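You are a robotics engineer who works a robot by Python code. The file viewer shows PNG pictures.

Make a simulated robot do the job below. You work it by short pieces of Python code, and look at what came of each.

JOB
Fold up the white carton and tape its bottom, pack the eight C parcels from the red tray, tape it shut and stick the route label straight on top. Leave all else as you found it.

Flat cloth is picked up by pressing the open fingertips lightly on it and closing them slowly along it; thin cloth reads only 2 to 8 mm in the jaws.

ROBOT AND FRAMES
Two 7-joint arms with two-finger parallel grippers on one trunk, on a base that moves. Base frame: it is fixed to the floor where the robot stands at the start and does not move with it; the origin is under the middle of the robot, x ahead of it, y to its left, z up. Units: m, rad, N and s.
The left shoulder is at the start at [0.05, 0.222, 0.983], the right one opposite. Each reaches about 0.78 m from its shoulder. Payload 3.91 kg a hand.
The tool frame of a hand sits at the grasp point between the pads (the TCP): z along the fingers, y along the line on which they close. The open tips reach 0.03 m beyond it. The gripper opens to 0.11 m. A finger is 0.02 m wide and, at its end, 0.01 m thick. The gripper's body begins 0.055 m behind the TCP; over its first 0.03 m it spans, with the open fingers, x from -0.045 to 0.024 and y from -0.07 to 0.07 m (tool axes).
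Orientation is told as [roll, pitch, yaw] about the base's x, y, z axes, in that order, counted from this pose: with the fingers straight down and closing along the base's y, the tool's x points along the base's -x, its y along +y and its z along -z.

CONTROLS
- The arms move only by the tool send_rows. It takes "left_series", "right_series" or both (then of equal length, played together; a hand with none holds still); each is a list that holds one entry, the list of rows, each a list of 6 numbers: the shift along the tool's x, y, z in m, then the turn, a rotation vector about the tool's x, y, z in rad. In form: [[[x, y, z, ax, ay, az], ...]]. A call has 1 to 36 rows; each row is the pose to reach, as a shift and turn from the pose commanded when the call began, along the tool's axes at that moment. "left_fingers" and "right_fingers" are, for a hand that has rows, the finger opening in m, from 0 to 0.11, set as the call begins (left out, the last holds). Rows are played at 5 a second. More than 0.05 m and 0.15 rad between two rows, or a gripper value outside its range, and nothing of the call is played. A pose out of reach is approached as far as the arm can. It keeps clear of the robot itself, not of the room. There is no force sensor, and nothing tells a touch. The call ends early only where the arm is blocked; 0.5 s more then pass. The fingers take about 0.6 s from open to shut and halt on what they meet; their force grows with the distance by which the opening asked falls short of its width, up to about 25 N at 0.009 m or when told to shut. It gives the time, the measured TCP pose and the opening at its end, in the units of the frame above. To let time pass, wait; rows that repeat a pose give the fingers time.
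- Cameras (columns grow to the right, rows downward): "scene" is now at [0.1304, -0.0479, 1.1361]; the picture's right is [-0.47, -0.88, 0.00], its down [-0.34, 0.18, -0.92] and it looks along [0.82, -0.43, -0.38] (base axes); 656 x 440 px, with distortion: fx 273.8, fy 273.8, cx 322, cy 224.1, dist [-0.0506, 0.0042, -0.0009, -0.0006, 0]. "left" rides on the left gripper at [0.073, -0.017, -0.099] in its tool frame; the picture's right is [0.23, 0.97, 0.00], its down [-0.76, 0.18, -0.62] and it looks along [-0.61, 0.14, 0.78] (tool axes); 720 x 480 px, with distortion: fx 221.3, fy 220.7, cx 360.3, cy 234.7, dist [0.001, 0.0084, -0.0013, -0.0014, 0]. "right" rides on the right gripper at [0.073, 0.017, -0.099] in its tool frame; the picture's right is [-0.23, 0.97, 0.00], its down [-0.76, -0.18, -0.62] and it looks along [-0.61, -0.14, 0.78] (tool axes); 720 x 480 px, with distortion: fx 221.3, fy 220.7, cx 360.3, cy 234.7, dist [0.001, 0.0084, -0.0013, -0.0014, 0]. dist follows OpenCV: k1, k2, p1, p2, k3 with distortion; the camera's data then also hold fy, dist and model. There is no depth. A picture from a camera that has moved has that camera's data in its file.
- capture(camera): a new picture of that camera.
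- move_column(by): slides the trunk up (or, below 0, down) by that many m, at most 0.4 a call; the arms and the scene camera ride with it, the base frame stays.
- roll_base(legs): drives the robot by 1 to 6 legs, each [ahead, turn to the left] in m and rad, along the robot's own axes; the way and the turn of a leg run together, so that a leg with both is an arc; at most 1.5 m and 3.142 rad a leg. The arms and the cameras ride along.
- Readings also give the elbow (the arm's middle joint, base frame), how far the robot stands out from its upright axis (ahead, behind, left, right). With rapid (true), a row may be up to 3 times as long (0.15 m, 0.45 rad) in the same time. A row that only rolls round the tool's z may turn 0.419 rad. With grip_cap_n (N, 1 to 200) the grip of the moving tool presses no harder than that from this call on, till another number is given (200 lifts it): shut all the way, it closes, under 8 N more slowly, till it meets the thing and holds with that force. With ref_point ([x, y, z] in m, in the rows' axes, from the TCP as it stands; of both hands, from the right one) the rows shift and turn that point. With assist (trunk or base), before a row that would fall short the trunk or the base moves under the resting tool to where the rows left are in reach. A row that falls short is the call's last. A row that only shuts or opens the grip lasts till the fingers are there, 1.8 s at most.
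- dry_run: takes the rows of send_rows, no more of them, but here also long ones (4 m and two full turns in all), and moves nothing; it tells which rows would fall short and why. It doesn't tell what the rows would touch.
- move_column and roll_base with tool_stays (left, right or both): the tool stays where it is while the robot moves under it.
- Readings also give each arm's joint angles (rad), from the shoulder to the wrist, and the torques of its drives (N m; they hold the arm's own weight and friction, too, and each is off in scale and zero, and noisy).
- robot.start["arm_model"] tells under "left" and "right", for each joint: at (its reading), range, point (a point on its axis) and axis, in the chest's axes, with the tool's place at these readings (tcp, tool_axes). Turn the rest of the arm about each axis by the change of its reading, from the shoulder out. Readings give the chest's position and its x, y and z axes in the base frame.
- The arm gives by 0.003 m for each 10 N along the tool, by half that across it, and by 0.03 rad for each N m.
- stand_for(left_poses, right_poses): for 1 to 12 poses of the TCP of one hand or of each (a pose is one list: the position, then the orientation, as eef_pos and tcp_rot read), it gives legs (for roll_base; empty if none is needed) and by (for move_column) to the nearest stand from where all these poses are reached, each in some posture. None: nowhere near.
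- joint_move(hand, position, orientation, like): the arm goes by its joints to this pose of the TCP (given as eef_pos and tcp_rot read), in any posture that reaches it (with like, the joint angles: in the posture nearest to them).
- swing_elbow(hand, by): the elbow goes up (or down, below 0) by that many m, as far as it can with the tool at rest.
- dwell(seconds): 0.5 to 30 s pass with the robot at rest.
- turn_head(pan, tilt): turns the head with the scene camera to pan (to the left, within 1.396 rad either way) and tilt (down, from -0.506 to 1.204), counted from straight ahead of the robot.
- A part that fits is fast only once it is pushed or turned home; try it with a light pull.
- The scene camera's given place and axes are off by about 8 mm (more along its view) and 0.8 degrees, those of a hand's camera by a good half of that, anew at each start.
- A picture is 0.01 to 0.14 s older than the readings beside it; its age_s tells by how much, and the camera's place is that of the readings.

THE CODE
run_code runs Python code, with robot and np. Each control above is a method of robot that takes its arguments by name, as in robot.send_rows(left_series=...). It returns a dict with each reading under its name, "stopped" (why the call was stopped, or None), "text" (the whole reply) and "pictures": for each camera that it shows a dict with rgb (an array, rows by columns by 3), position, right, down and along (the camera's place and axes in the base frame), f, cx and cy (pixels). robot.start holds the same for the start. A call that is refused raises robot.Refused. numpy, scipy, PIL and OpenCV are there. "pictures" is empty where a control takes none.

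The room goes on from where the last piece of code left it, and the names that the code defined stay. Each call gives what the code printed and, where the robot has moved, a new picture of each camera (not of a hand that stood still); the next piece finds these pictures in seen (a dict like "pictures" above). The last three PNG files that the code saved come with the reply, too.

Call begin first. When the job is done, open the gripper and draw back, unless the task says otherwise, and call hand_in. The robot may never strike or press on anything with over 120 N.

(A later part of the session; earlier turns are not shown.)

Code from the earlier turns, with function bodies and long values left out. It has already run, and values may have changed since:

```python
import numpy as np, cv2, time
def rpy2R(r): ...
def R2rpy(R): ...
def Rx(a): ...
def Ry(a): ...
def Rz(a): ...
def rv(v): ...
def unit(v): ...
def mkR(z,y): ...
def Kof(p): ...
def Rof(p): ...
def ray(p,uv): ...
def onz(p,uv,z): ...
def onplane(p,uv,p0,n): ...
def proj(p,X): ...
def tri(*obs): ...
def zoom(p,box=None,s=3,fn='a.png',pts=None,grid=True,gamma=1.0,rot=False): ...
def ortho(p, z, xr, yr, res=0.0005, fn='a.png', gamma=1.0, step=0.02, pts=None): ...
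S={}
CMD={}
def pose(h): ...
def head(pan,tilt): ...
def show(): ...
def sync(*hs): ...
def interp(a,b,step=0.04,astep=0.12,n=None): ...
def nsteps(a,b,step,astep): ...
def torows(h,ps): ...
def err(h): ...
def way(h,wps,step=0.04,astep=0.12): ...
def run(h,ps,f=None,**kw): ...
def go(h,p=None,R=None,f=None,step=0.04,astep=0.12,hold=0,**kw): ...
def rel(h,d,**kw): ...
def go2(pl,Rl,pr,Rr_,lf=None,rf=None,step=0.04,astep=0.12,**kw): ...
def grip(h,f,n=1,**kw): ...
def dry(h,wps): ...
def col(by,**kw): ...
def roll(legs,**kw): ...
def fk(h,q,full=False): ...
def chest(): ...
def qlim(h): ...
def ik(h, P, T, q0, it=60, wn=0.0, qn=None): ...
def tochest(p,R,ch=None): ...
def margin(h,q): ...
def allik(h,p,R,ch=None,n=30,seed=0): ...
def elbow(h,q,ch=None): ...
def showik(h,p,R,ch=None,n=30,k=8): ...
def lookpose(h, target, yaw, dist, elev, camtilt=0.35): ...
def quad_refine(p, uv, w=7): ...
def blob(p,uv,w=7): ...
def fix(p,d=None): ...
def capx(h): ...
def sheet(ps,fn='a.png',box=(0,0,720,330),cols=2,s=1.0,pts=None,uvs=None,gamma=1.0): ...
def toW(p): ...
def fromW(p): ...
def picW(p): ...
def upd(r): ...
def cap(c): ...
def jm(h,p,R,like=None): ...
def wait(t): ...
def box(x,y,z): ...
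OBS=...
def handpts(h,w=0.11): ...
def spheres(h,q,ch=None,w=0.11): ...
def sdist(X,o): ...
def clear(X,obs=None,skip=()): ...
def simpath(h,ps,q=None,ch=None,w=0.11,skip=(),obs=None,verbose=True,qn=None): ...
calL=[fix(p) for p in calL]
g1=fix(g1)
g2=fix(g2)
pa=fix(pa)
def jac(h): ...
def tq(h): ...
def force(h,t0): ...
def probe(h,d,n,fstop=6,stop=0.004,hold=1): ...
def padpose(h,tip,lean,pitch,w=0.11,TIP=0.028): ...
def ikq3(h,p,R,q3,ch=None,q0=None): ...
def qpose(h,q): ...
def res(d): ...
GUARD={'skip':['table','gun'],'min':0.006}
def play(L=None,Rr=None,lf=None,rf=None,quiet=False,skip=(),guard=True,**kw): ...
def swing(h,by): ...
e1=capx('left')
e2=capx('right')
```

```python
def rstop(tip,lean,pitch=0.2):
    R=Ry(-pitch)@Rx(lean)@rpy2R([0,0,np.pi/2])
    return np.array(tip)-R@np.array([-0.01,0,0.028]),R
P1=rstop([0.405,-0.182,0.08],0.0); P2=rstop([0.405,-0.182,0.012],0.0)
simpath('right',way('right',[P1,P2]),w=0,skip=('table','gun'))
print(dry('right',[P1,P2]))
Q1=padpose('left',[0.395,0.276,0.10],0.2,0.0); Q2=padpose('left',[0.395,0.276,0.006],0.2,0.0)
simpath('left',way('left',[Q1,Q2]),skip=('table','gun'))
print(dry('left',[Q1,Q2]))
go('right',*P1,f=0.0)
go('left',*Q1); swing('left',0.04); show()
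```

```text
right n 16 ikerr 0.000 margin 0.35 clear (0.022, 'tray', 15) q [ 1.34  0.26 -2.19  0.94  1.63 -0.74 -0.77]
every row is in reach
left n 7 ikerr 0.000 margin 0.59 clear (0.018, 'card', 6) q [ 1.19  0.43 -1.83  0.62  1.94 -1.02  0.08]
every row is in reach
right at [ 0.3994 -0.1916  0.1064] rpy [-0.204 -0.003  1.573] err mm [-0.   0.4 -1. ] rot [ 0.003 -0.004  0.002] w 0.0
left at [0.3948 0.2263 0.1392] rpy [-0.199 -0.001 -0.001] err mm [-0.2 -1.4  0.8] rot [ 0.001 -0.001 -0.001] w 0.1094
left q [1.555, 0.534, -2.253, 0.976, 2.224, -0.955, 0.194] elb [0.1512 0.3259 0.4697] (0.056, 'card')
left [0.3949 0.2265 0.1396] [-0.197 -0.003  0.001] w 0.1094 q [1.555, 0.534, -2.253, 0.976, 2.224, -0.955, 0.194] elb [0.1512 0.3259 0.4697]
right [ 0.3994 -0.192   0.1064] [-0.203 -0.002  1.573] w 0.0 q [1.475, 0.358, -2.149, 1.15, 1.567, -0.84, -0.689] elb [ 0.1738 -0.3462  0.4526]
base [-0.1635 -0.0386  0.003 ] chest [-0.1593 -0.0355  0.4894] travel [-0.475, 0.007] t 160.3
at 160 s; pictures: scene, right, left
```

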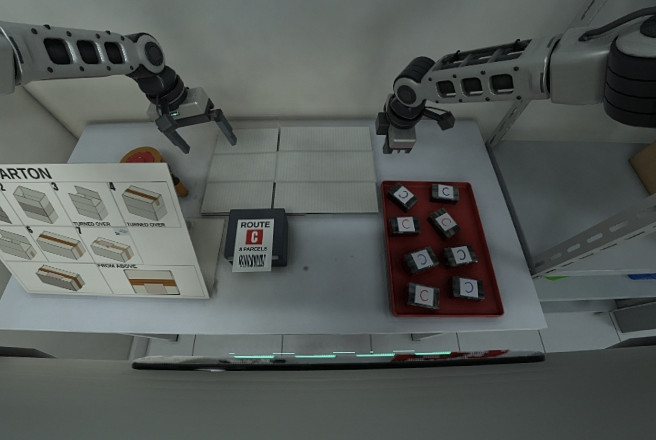

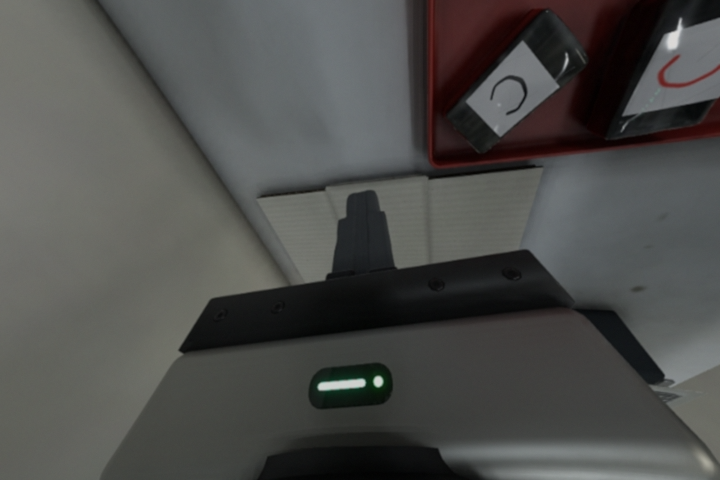

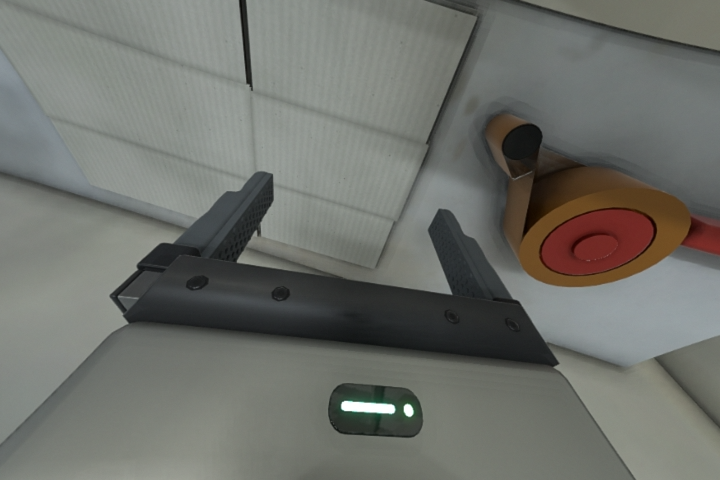

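```python
g3=capx('left'); zoom(g3,(460,90,720,300),6,'a.png',gamma=0.7); zoom(e1,(430,120,640,250),7,'b.png',gamma=0.7); zoom(g2,(360,90,600,300),6,'c.png',gamma=0.7)
```

```text
at 160 s; pictures: a.png, b.png, c.png
```

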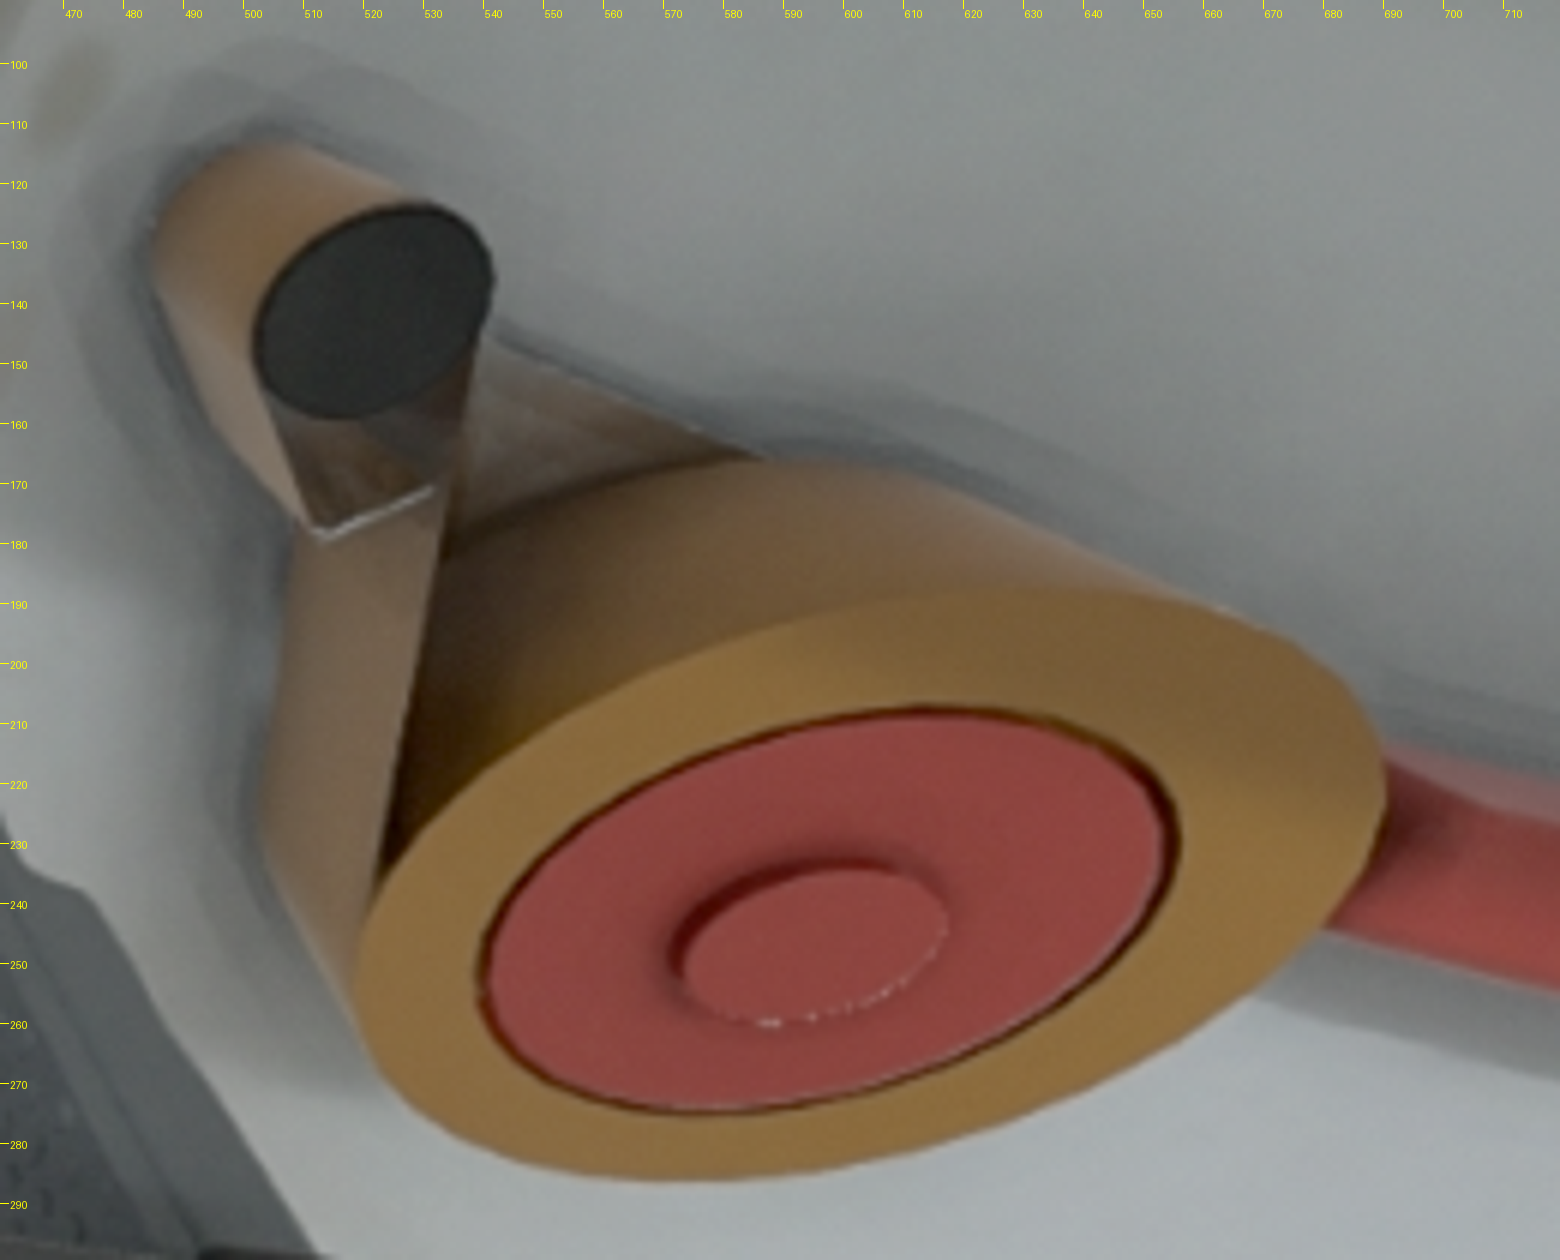

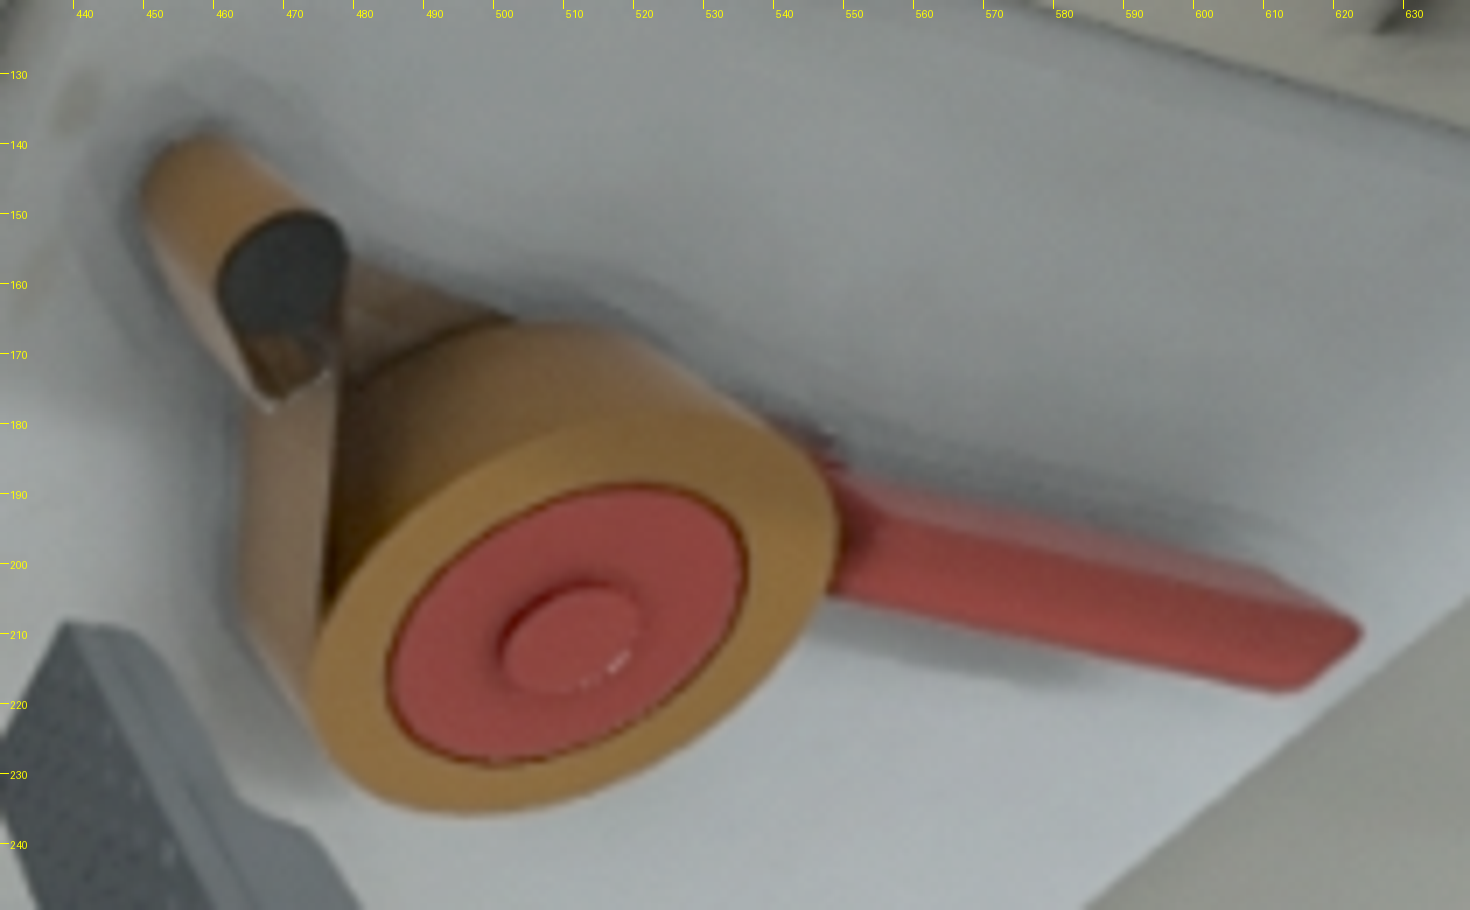

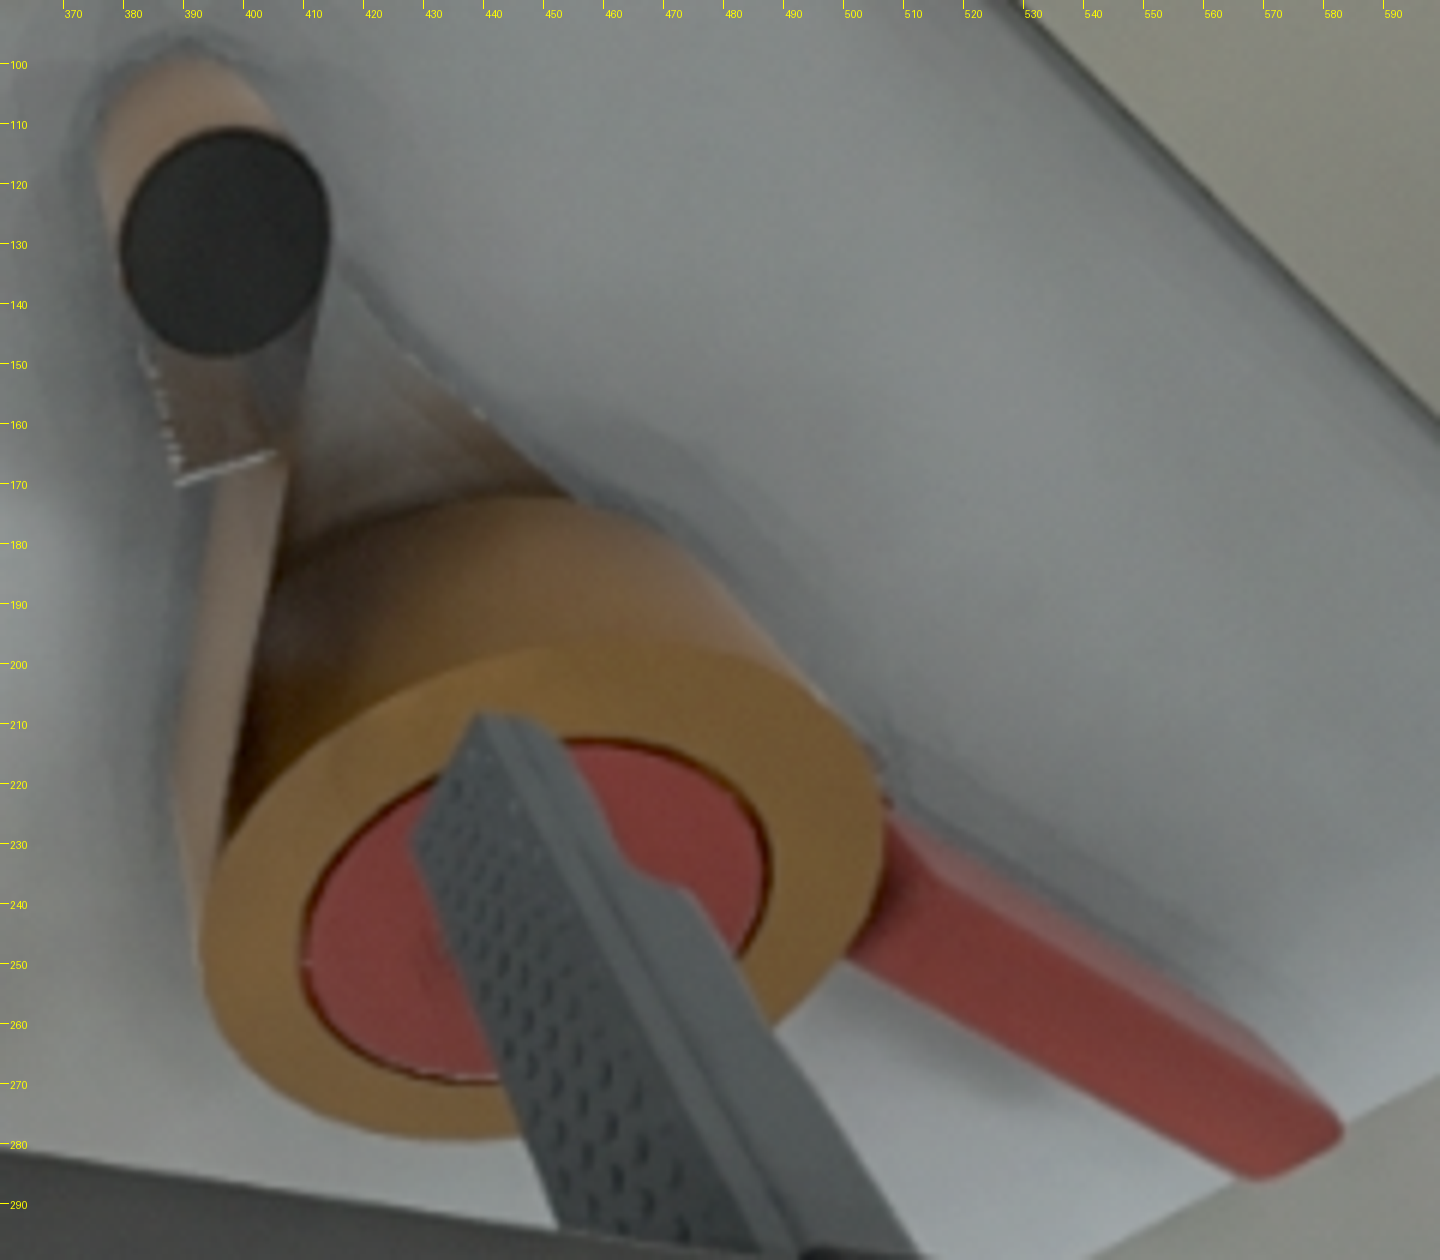

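```python
print('roller top',tri((g3,(521.3,141.3)),(e1,(470,159.3)),(g2,(397,130)),(g1,(385.5,132.3)),(pa,(315,53))))
print('blade tip top',tri((g3,(513,179)),(e1,(468,178)),(g2,(389,169.8)),(g1,(375.8,157.7))))
print('blade root top',tri((g3,(531.5,170.7)),(g2,(405,165)),(g1,(387.5,157))))
print('hub',tri((g3,(595,247.5)),(e1,(511,211)),(g1,(409.5,222.5)),(pa,(368.7,109.5))))
print('handle end top',tri((e1,(619,214)),(g2,(576,282)),(pa,(465,117.5))))
ortho(pa,0.055,(0.3,0.5),(0.28,0.64),res=0.00025,fn='a.png',step=0.02,gamma=0.8)
ortho(g3,0.055,(0.3,0.5),(0.28,0.64),res=0.00025,fn='b.png',step=0.02,gamma=0.8)
```

```text
roller top (array([0.3397, 0.3207, 0.0576]), [0.0012, 0.0015, 0.0011, 0.0012, 0.0021])
blade tip top (array([0.3656, 0.3315, 0.0588]), [0.001, 0.0009, 0.0009, 0.0014])
blade root top (array([0.356 , 0.3395, 0.061 ]), [0.0006, 0.0008, 0.0014])
hub (array([0.3986, 0.4249, 0.0608]), [0.0021, 0.002, 0.0018, 0.0016])
handle end top (array([0.3734, 0.6127, 0.0442]), [0.0008, 0.0014, 0.0017])
at 160 s; pictures: a.png, b.png
```

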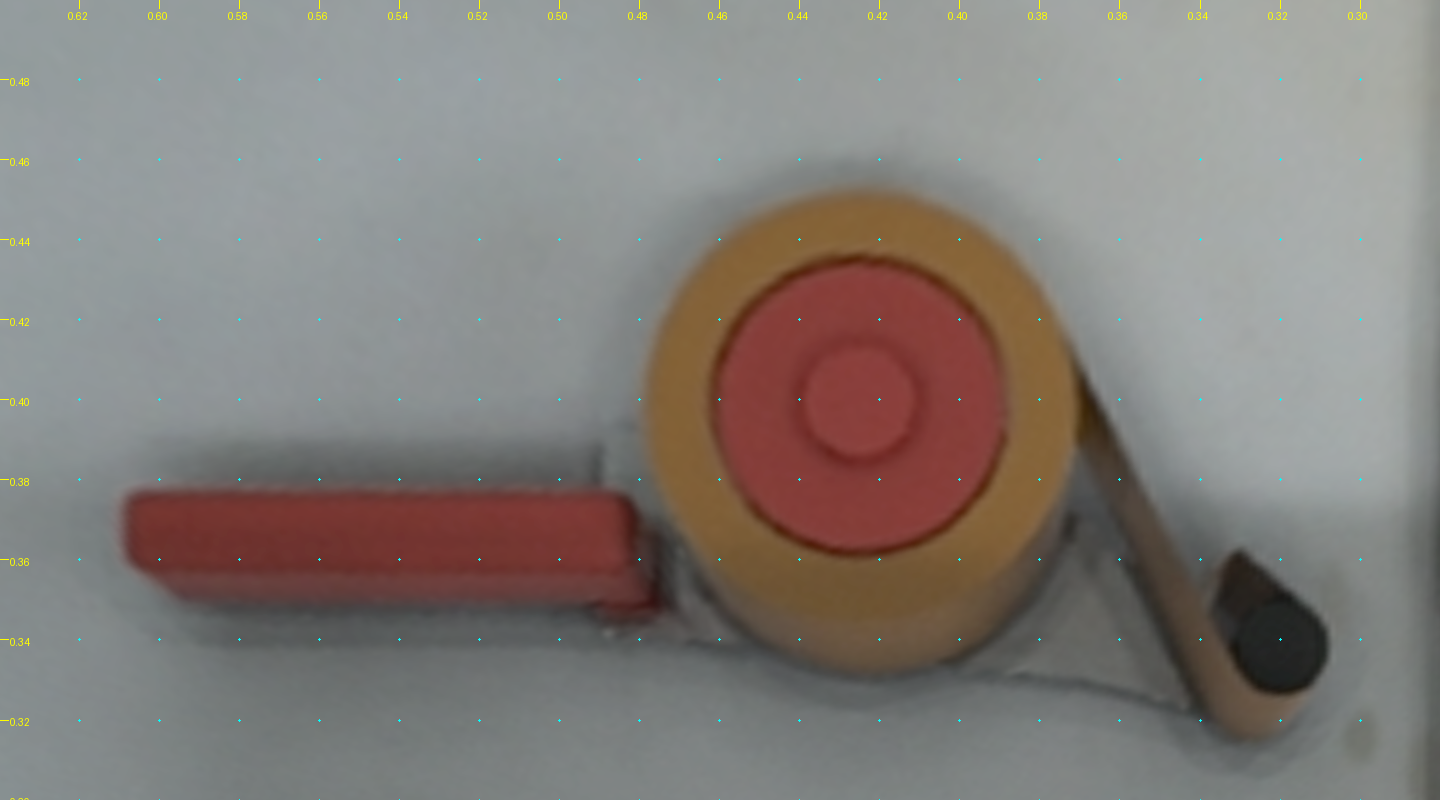

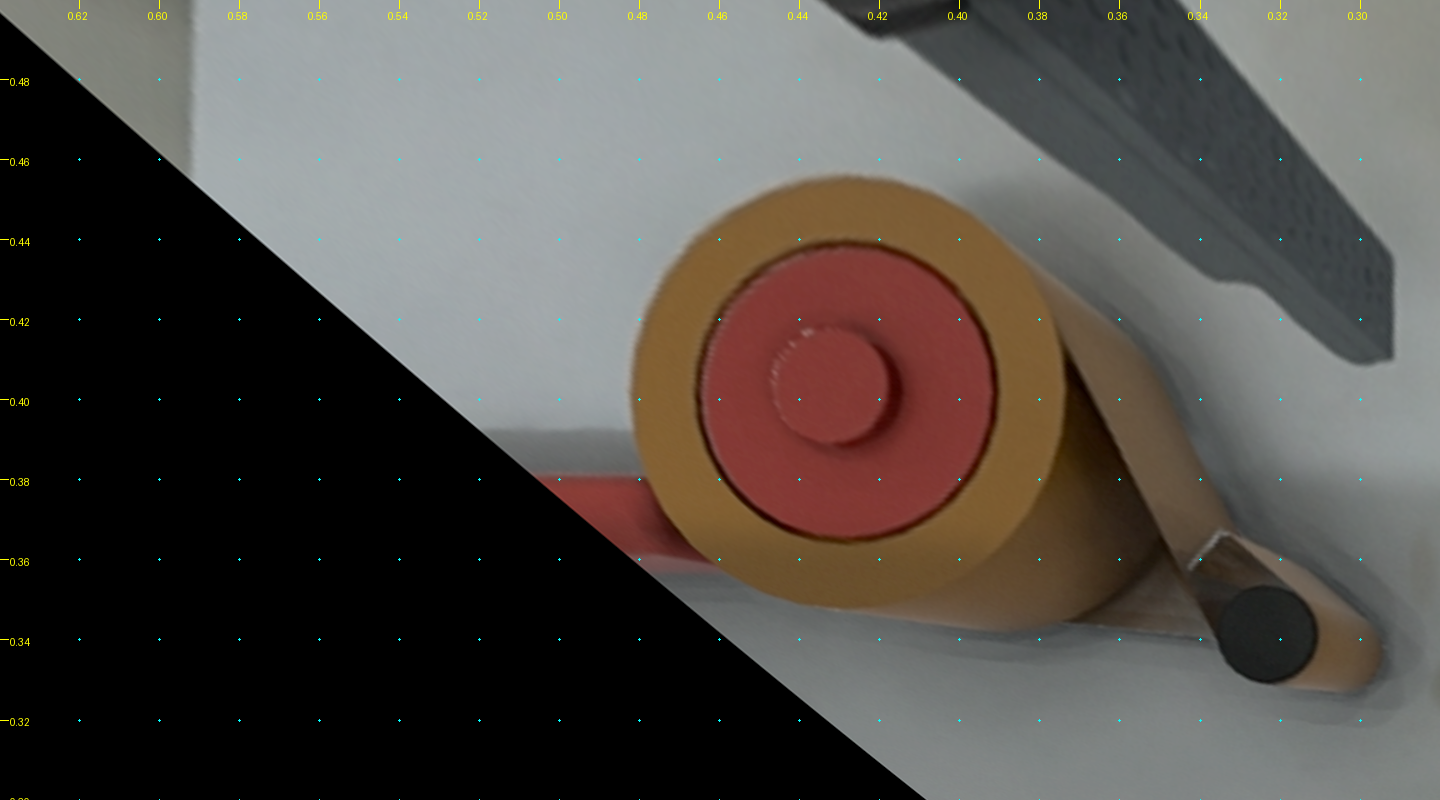

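```python
GUN0=dict(roller=np.array([0.340,0.321]),hub=np.array([0.399,0.425]),hend=np.array([0.373,0.613]))
OBS['gun']=box((0.345,0.455),(0.37,0.62),(0,0.06)); OBS['gunhead']=box((0.327,0.39),(0.308,0.37),(0,0.058))
GUARD['skip']=['table']
go('right',*rstop([0.405,-0.182,0.014],0.0),step=0.025)
probe('right',[0,0,-0.002],10,fstop=3)
rel('right',[0,0,0.0025],hold=1)
go('left',*padpose('left',[0.40,0.273,0.05],0.2,0.0),step=0.025); show()
go('left',*padpose('left',[0.40,0.273,0.012],0.2,0.0),step=0.02,hold=1); show()
print(clear(spheres('left',S['left_joint angles']),skip=('table','gunhead')))
```

```text
right at [ 0.4015 -0.1925  0.0421] rpy [-0.203 -0.002  1.568] err mm [ 2.1 -0.5  0.7] rot [ 0.002 -0.003 -0.003] w 0.0
0 cmd [ 0.3994 -0.192   0.0394] meas [ 0.4005 -0.192   0.0391] lag mm 0.0 F [-0. -0. -0.]
1 cmd [ 0.3994 -0.192   0.0374] meas [ 0.4006 -0.1936  0.0377] lag mm 0.6 F [ 0.5  0.1 -0.4]
2 cmd [ 0.3994 -0.192   0.0354] meas [ 0.4002 -0.1923  0.0363] lag mm 1.2 F [ 0.6 -0.2 -0.3]
3 cmd [ 0.3994 -0.192   0.0334] meas [ 0.4004 -0.1937  0.0341] lag mm 1.0 F [ 0.6 -0.1 -0.4]
4 cmd [ 0.3994 -0.192   0.0314] meas [ 0.4005 -0.1924  0.0321] lag mm 1.0 F [ 0.4 -0.1 -0.4]
5 cmd [ 0.3994 -0.192   0.0294] meas [ 0.4003 -0.1935  0.0305] lag mm 1.4 F [ 1.6  0.1 -1.5]
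6 cmd [ 0.3994 -0.192   0.0274] meas [ 0.4019 -0.194   0.029 ] lag mm 1.9 F [ 0.6 -0.7  2.1]
7 cmd [ 0.3994 -0.192   0.0254] meas [ 0.4019 -0.194   0.0289] lag mm 3.8 F [-1.2 -0.5  5.9]
right at [ 0.4018 -0.1941  0.029 ] rpy [-0.205 -0.001  1.572] err mm [ 2.4 -2.1  1.1] rot [ 0.001 -0.005  0.001] w 0.0
  near: right (0.018, 'tray')
left at [0.399  0.2244 0.0877] rpy [-0.197 -0.002  0.001] err mm [-1.  -0.3 -0.7] rot [ 0.003 -0.002  0.001] w 0.1094
left [0.399  0.2244 0.0877] [-0.197 -0.002  0.001] w 0.1094 q [1.379, 0.456, -2.155, 0.768, 2.201, -0.955, 0.112] elb [0.156  0.3005 0.4241]
right [ 0.4015 -0.194   0.0289] [-0.203 -0.001  1.572] w 0.0 q [1.269, 0.244, -2.136, 0.86, 1.592, -0.744, -0.813] elb [ 0.1641 -0.3129  0.3918]
base [-0.1635 -0.0385  0.003 ] chest [-0.1606 -0.0364  0.4879] travel [-0.483, 0.0] t 167.9
left at [0.3981 0.2242 0.0506] rpy [-0.199  0.     0.002] err mm [-1.9 -0.5  0.2] rot [0.001 0.    0.002] w 0.1094
  near: left (0.01, 'gunhead')
left [0.3981 0.2242 0.0506] [-0.199  0.     0.002] w 0.1094 q [1.257, 0.38, -2.1, 0.583, 2.215, -0.96, 0.021] elb [0.1548 0.2812 0.3893]
right [ 0.4015 -0.194   0.0289] [-0.203 -0.001  1.572] w 0.0 q [1.269, 0.244, -2.136, 0.86, 1.592, -0.744, -0.813] elb [ 0.1641 -0.3129  0.3918]
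base [-0.1635 -0.0386  0.003 ] chest [-0.1605 -0.0365  0.4879] travel [-0.483, 0.0] t 168.6
(0.032, 'card')
at 169 s; pictures: scene, right, left
```

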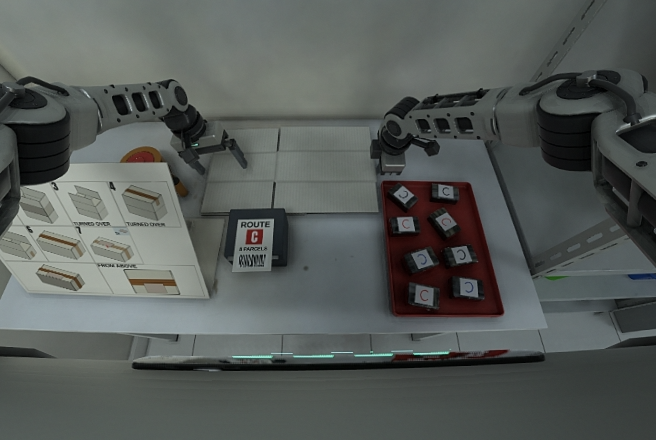

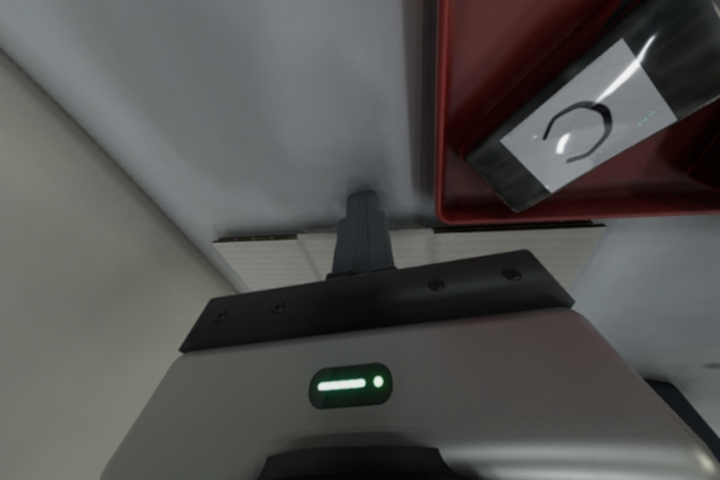

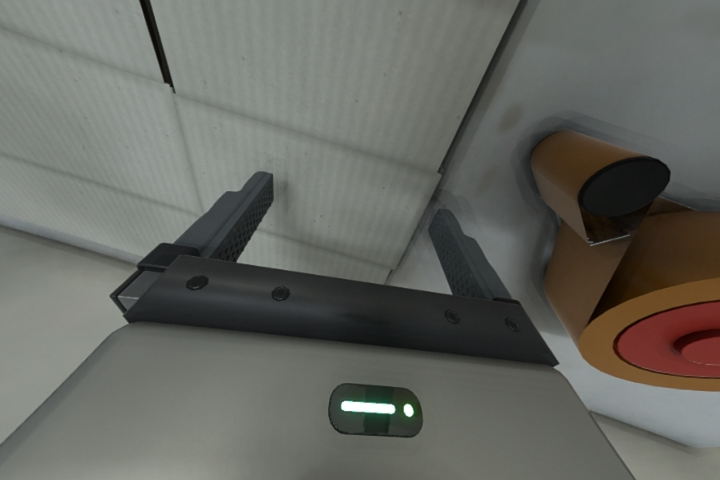

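```python
rel('right',[0,0,0.002],hold=1)
rel('right',[0,0.009,0],hold=1,step=0.005)
probe('left',[0,0,-0.002],10,fstop=2.5)
zt=pose('left')[0][2]; print('touch z',zt)
go('left',[CMD['left'][0][0],CMD['left'][0][1],zt+0.0012],hold=2)
tR0=tq('right')
probe('left',[0,-0.002,0],12,fstop=5,stop=0.006)
print('right F',force('right',tR0))
```

```text
right at [ 0.3996 -0.1921  0.0282] rpy [-0.201 -0.001  1.572] err mm [ 0.2 -0.1 -1.7] rot [ 0.001 -0.001  0.001] w 0.0
  near: right (0.017, 'tray')
right at [ 0.3992 -0.1841  0.0303] rpy [-0.202  0.     1.572] err mm [-0.2 -1.1  0.4] rot [ 0.    -0.002  0.001] w 0.0
  near: right (0.018, 'tray')
0 cmd [0.4    0.2247 0.0484] meas [0.3981 0.2249 0.0486] lag mm 0.0 F [-0. -0. -0.]
1 cmd [0.4    0.2247 0.0464] meas [0.3988 0.2248 0.0469] lag mm 0.3 F [ 0.9 -0.2 -1. ]
2 cmd [0.4    0.2247 0.0444] meas [0.3987 0.2242 0.0453] lag mm 0.7 F [ 0.4 -0.3 -0.1]
3 cmd [0.4    0.2247 0.0424] meas [0.3975 0.2235 0.0435] lag mm 0.9 F [ 1.4 -1.1 -1.3]
4 cmd [0.4    0.2247 0.0404] meas [0.3994 0.2244 0.0403] lag mm -0.3 F [ 0.7 -0.4 -0.4]
5 cmd [0.4    0.2247 0.0384] meas [0.3995 0.2243 0.04  ] lag mm 1.4 F [-0.9 -0.3  2.7]
touch z 0.04
left at [0.3988 0.2236 0.0402] rpy [-0.198  0.     0.001] err mm [-1.2 -1.1 -1. ] rot [0.002 0.    0.001] w 0.1094
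  near: left (0.007, 'gunhead')
0 cmd [0.4    0.2227 0.0412] meas [0.3999 0.224  0.0412] lag mm 0.0 F [-0. -0. -0.]
1 cmd [0.4    0.2207 0.0412] meas [0.3984 0.2206 0.0407] lag mm -1.4 F [ 0.3  0.2 -0.5]
2 cmd [0.4    0.2187 0.0412] meas [0.3994 0.2189 0.0407] lag mm -1.1 F [-0.2  0.2 -0.2]
3 cmd [0.4    0.2167 0.0412] meas [0.3996 0.2175 0.0409] lag mm -0.5 F [-0.7  1.5  0.5]
4 cmd [0.4    0.2147 0.0412] meas [0.3994 0.2169 0.0401] lag mm 0.9 F [-0.8  3.2  0.5]
5 cmd [0.4    0.2127 0.0412] meas [0.4    0.2153 0.0408] lag mm 1.3 F [-1.6  4.2  1.8]
6 cmd [0.4    0.2107 0.0412] meas [0.4004 0.2139 0.0414] lag mm 1.9 F [-1.1  6.   0.5]
right F [ 0.6361 -5.0616  0.4417]
at 178 s; pictures: scene, right, left
```

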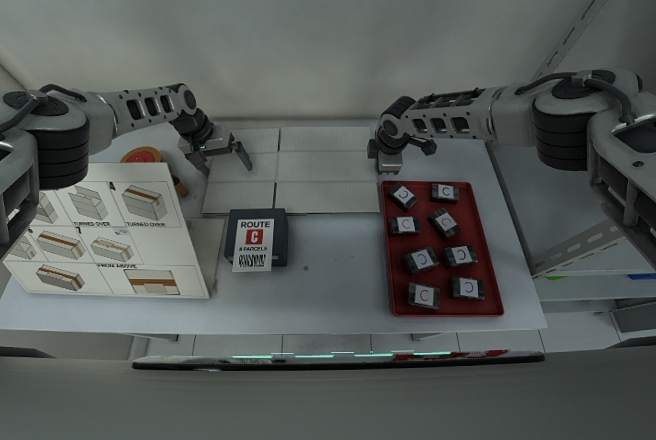

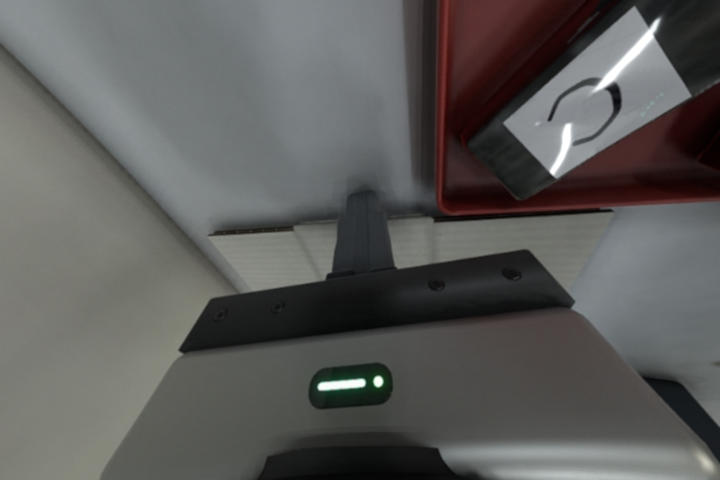

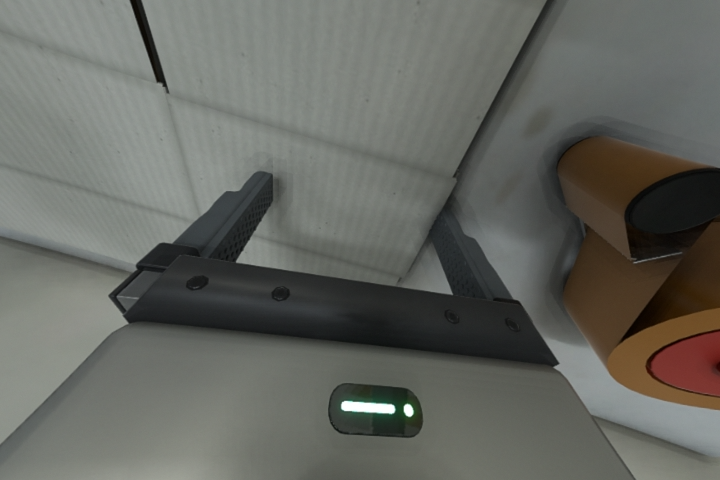

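```python
LL=0.258; WW=0.182
pA0=CMD['left'][0].copy(); RA=CMD['left'][1].copy()
def arc(th,extra=0): return pA0+np.array([0,LL*(np.cos(th)-1)-extra,LL*np.sin(th)])
shots=[]
for th in (0.04,0.08,0.14,0.2,0.27,0.34):
    go('left',arc(th),RA,step=0.008,hold=1,quiet=True)
    print(th,pose('left')[0],np.round(err('left')[0]*1000,1),'right F',np.round(force('right',tR0),1))
    shots.append(capx('scene'))
sheet(shots,box=(150,80,450,240),s=2.6,gamma=0.8)
```

```text
0.04 [0.3981 0.2132 0.0511] [-1.9  2.7 -0.4] right F [ 0.8 -5.7 -0.6]
0.08 [0.3993 0.2119 0.0606] [-0.7  2.1 -1.2] right F [ 0.1 -6.2 -0. ]
0.14 [0.399  0.2112 0.0764] [-1.   3.1 -0.8] right F [ 0.  -6.5 -0.3]
0.2 [0.3982 0.2094 0.0925] [-1.8  3.9  0. ] right F [-0.5 -7.2 -0.6]
0.27 [0.3991 0.2044 0.1107] [-0.9  3.1  0.7] right F [-0.5 -7.2  0.3]
0.34 [0.3995 0.1982 0.1282] [-0.5  2.3  1. ] right F [ 0.4 -6.8 -1.1]
at 184 s; pictures: scene, left, a.png
```

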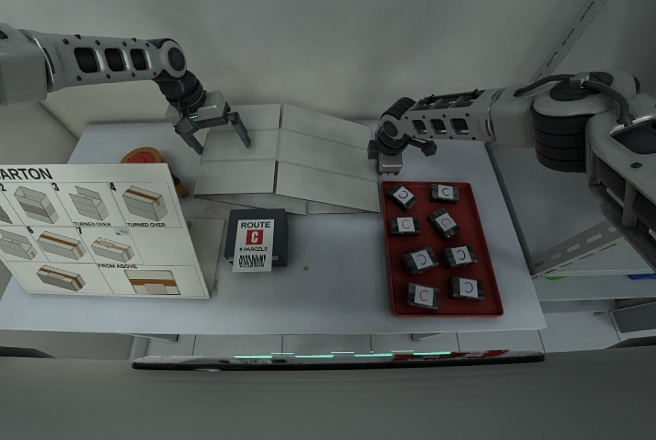

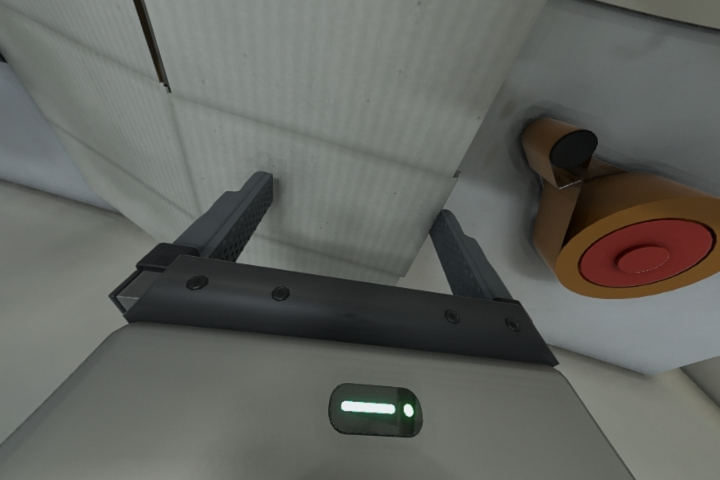

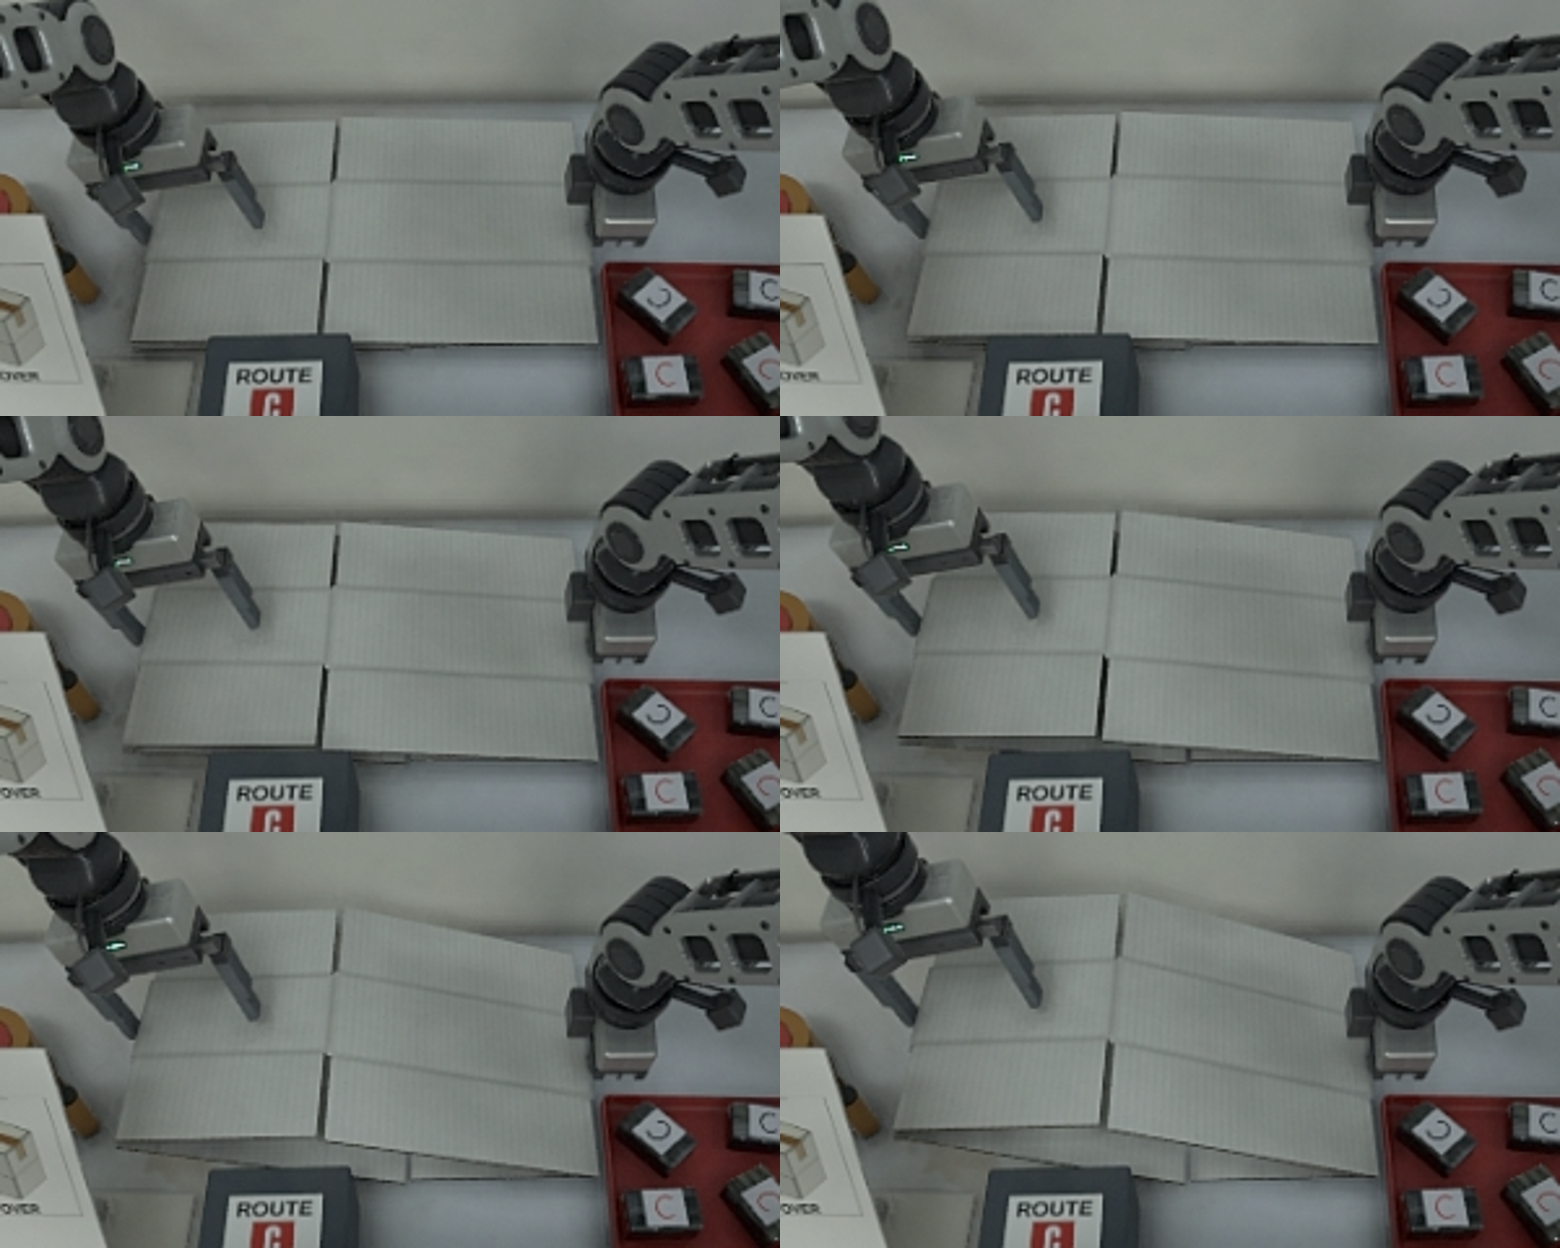

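```python
cA=np.array([0,0.0547,0.0245])   # contact point in the left tool frame
A0=pA0+RA@cA
def lpose(th,lean,extra=0,dy=0):
    R=rpy2R([-lean,0,0]); A=A0+np.array([0,LL*(np.cos(th)-1)+dy,LL*np.sin(th)])-extra*np.array([0,np.cos(th),np.sin(th)])
    return A-R@cA,R
pR0,RR0=CMD['right']; cR=np.array([-0.01,0,0.016]); C0=pR0+RR0@cR; print(A0,C0)
def rpose(lean,dy=0):
    R=Ry(-0.2)@Rx(lean)@rpy2R([0,0,np.pi/2])
    return C0+np.array([0,dy,0.02*np.sin(lean)-0.012*(1-np.cos(lean))])-R@cR,R
shots=[]
for th,ll,lr in ((0.45,0.24,0.05),(0.6,0.28,0.12),(0.75,0.32,0.2),(0.9,0.35,0.28)):
    go2(*lpose(th,ll),*rpose(lr),step=0.008,quiet=True)
    print(th,pose('left')[0],np.round(err('left')[0]*1000,1),np.round(err('right')[0]*1000,1),'right F',np.round(force('right',tR0),1))
    shots.append(capx('scene'))
sheet(shots,box=(150,40,450,240),s=2.6,gamma=0.8)
```

```text
[0.4    0.2594 0.0063] [ 0.4026 -0.173   0.0143]
0.45 [0.3986 0.1889 0.1563] [-1.4  2.5  1. ] [ 1.7 -5.9 -1.3] right F [ 0.9 -6.1 -1.4]
0.6 [0.3999 0.1711 0.1916] [-0.1  2.6  0.9] [ 1.2 -4.1 -0.7] right F [ 0.1 -7.7 -0.1]
0.75 [0.4001 0.1477 0.224 ] [0.1 1.7 1.4] [ 1.2 -4.6 -0.5] right F [ 3.5 -7.1 -3.4]
0.9 [0.3993 0.1207 0.2542] [-0.7  1.9  4. ] [ 2.6 -5.2 -1.5] right F [ 3.9 -5.7 -4.5]
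at 189 s; pictures: scene, right, left, a.png
```

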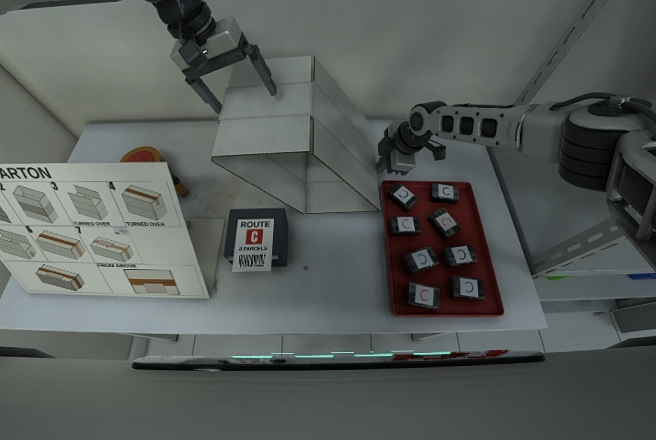

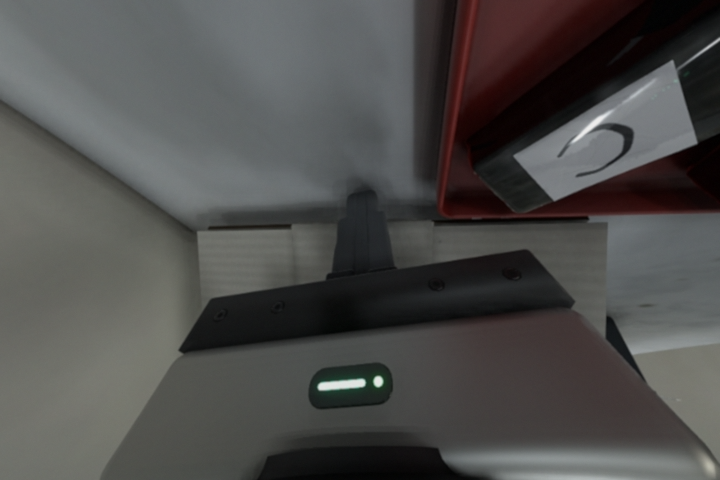

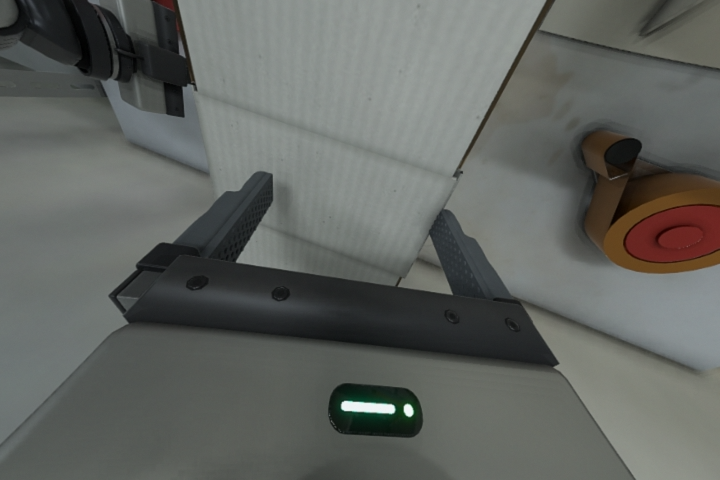

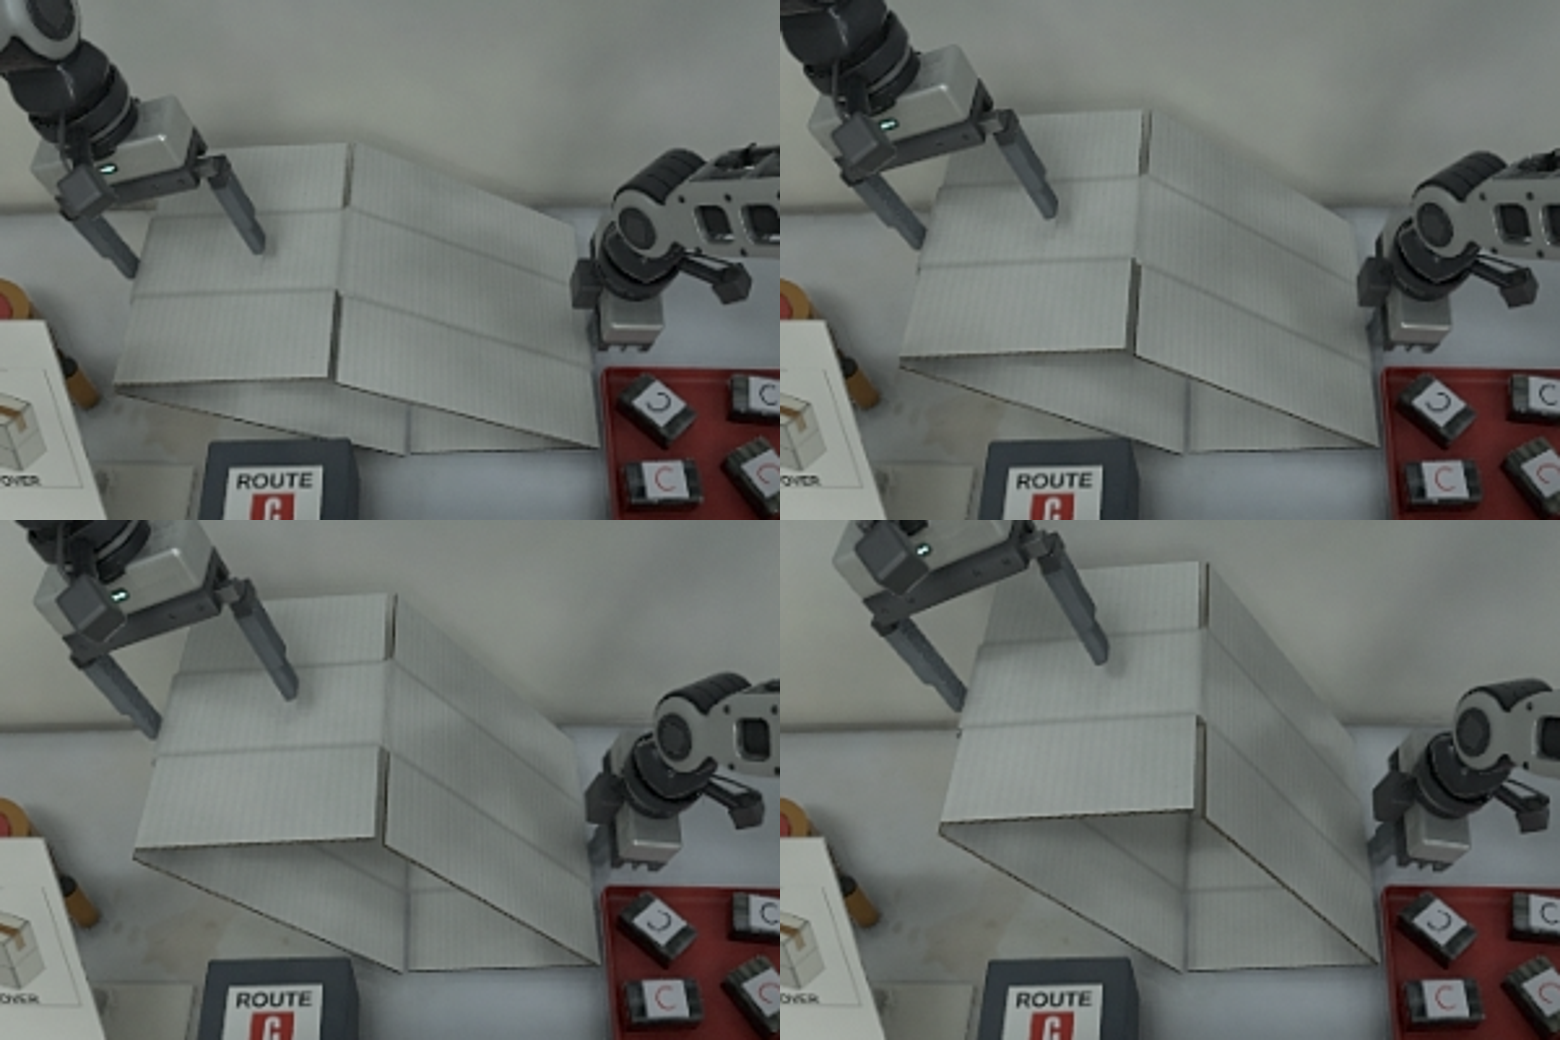

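```python
shots=[]
for th,ll,lr in ((1.05,0.35,0.34),(1.2,0.35,0.40),(1.35,0.35,0.46)):
    go2(*lpose(th,ll,extra=0.002),*rpose(lr),step=0.008,quiet=True)
    print(th,pose('left')[0],np.round(err('left')[0]*1000,1),np.round(err('right')[0]*1000,1),'right F',np.round(force('right',tR0),1))
    shots.append(capx('scene'))
sheet(shots,box=(170,10,470,240),s=2.6,gamma=0.8); print(clear(spheres('right',S['right_joint angles'],w=0),skip=('table',)))
```

```text
1.05 [0.4    0.0876 0.2754] [0.  1.8 5.2] [ 0.7 -3.9 -1.2] right F [ 5.4 -5.3 -5.6]
1.2 [0.3997 0.0528 0.292 ] [-0.3  1.6  5.3] [ 0.3 -5.1  0.6] right F [ 4.4 -5.3 -4.3]
1.35 [0.4002 0.0146 0.303 ] [0.2 0.1 5.1] [ 1.8 -5.   0.9] right F [ 6.2 -4.4 -6.9]
(0.02, 'tray')
at 193 s; pictures: scene, right, left, a.png
```

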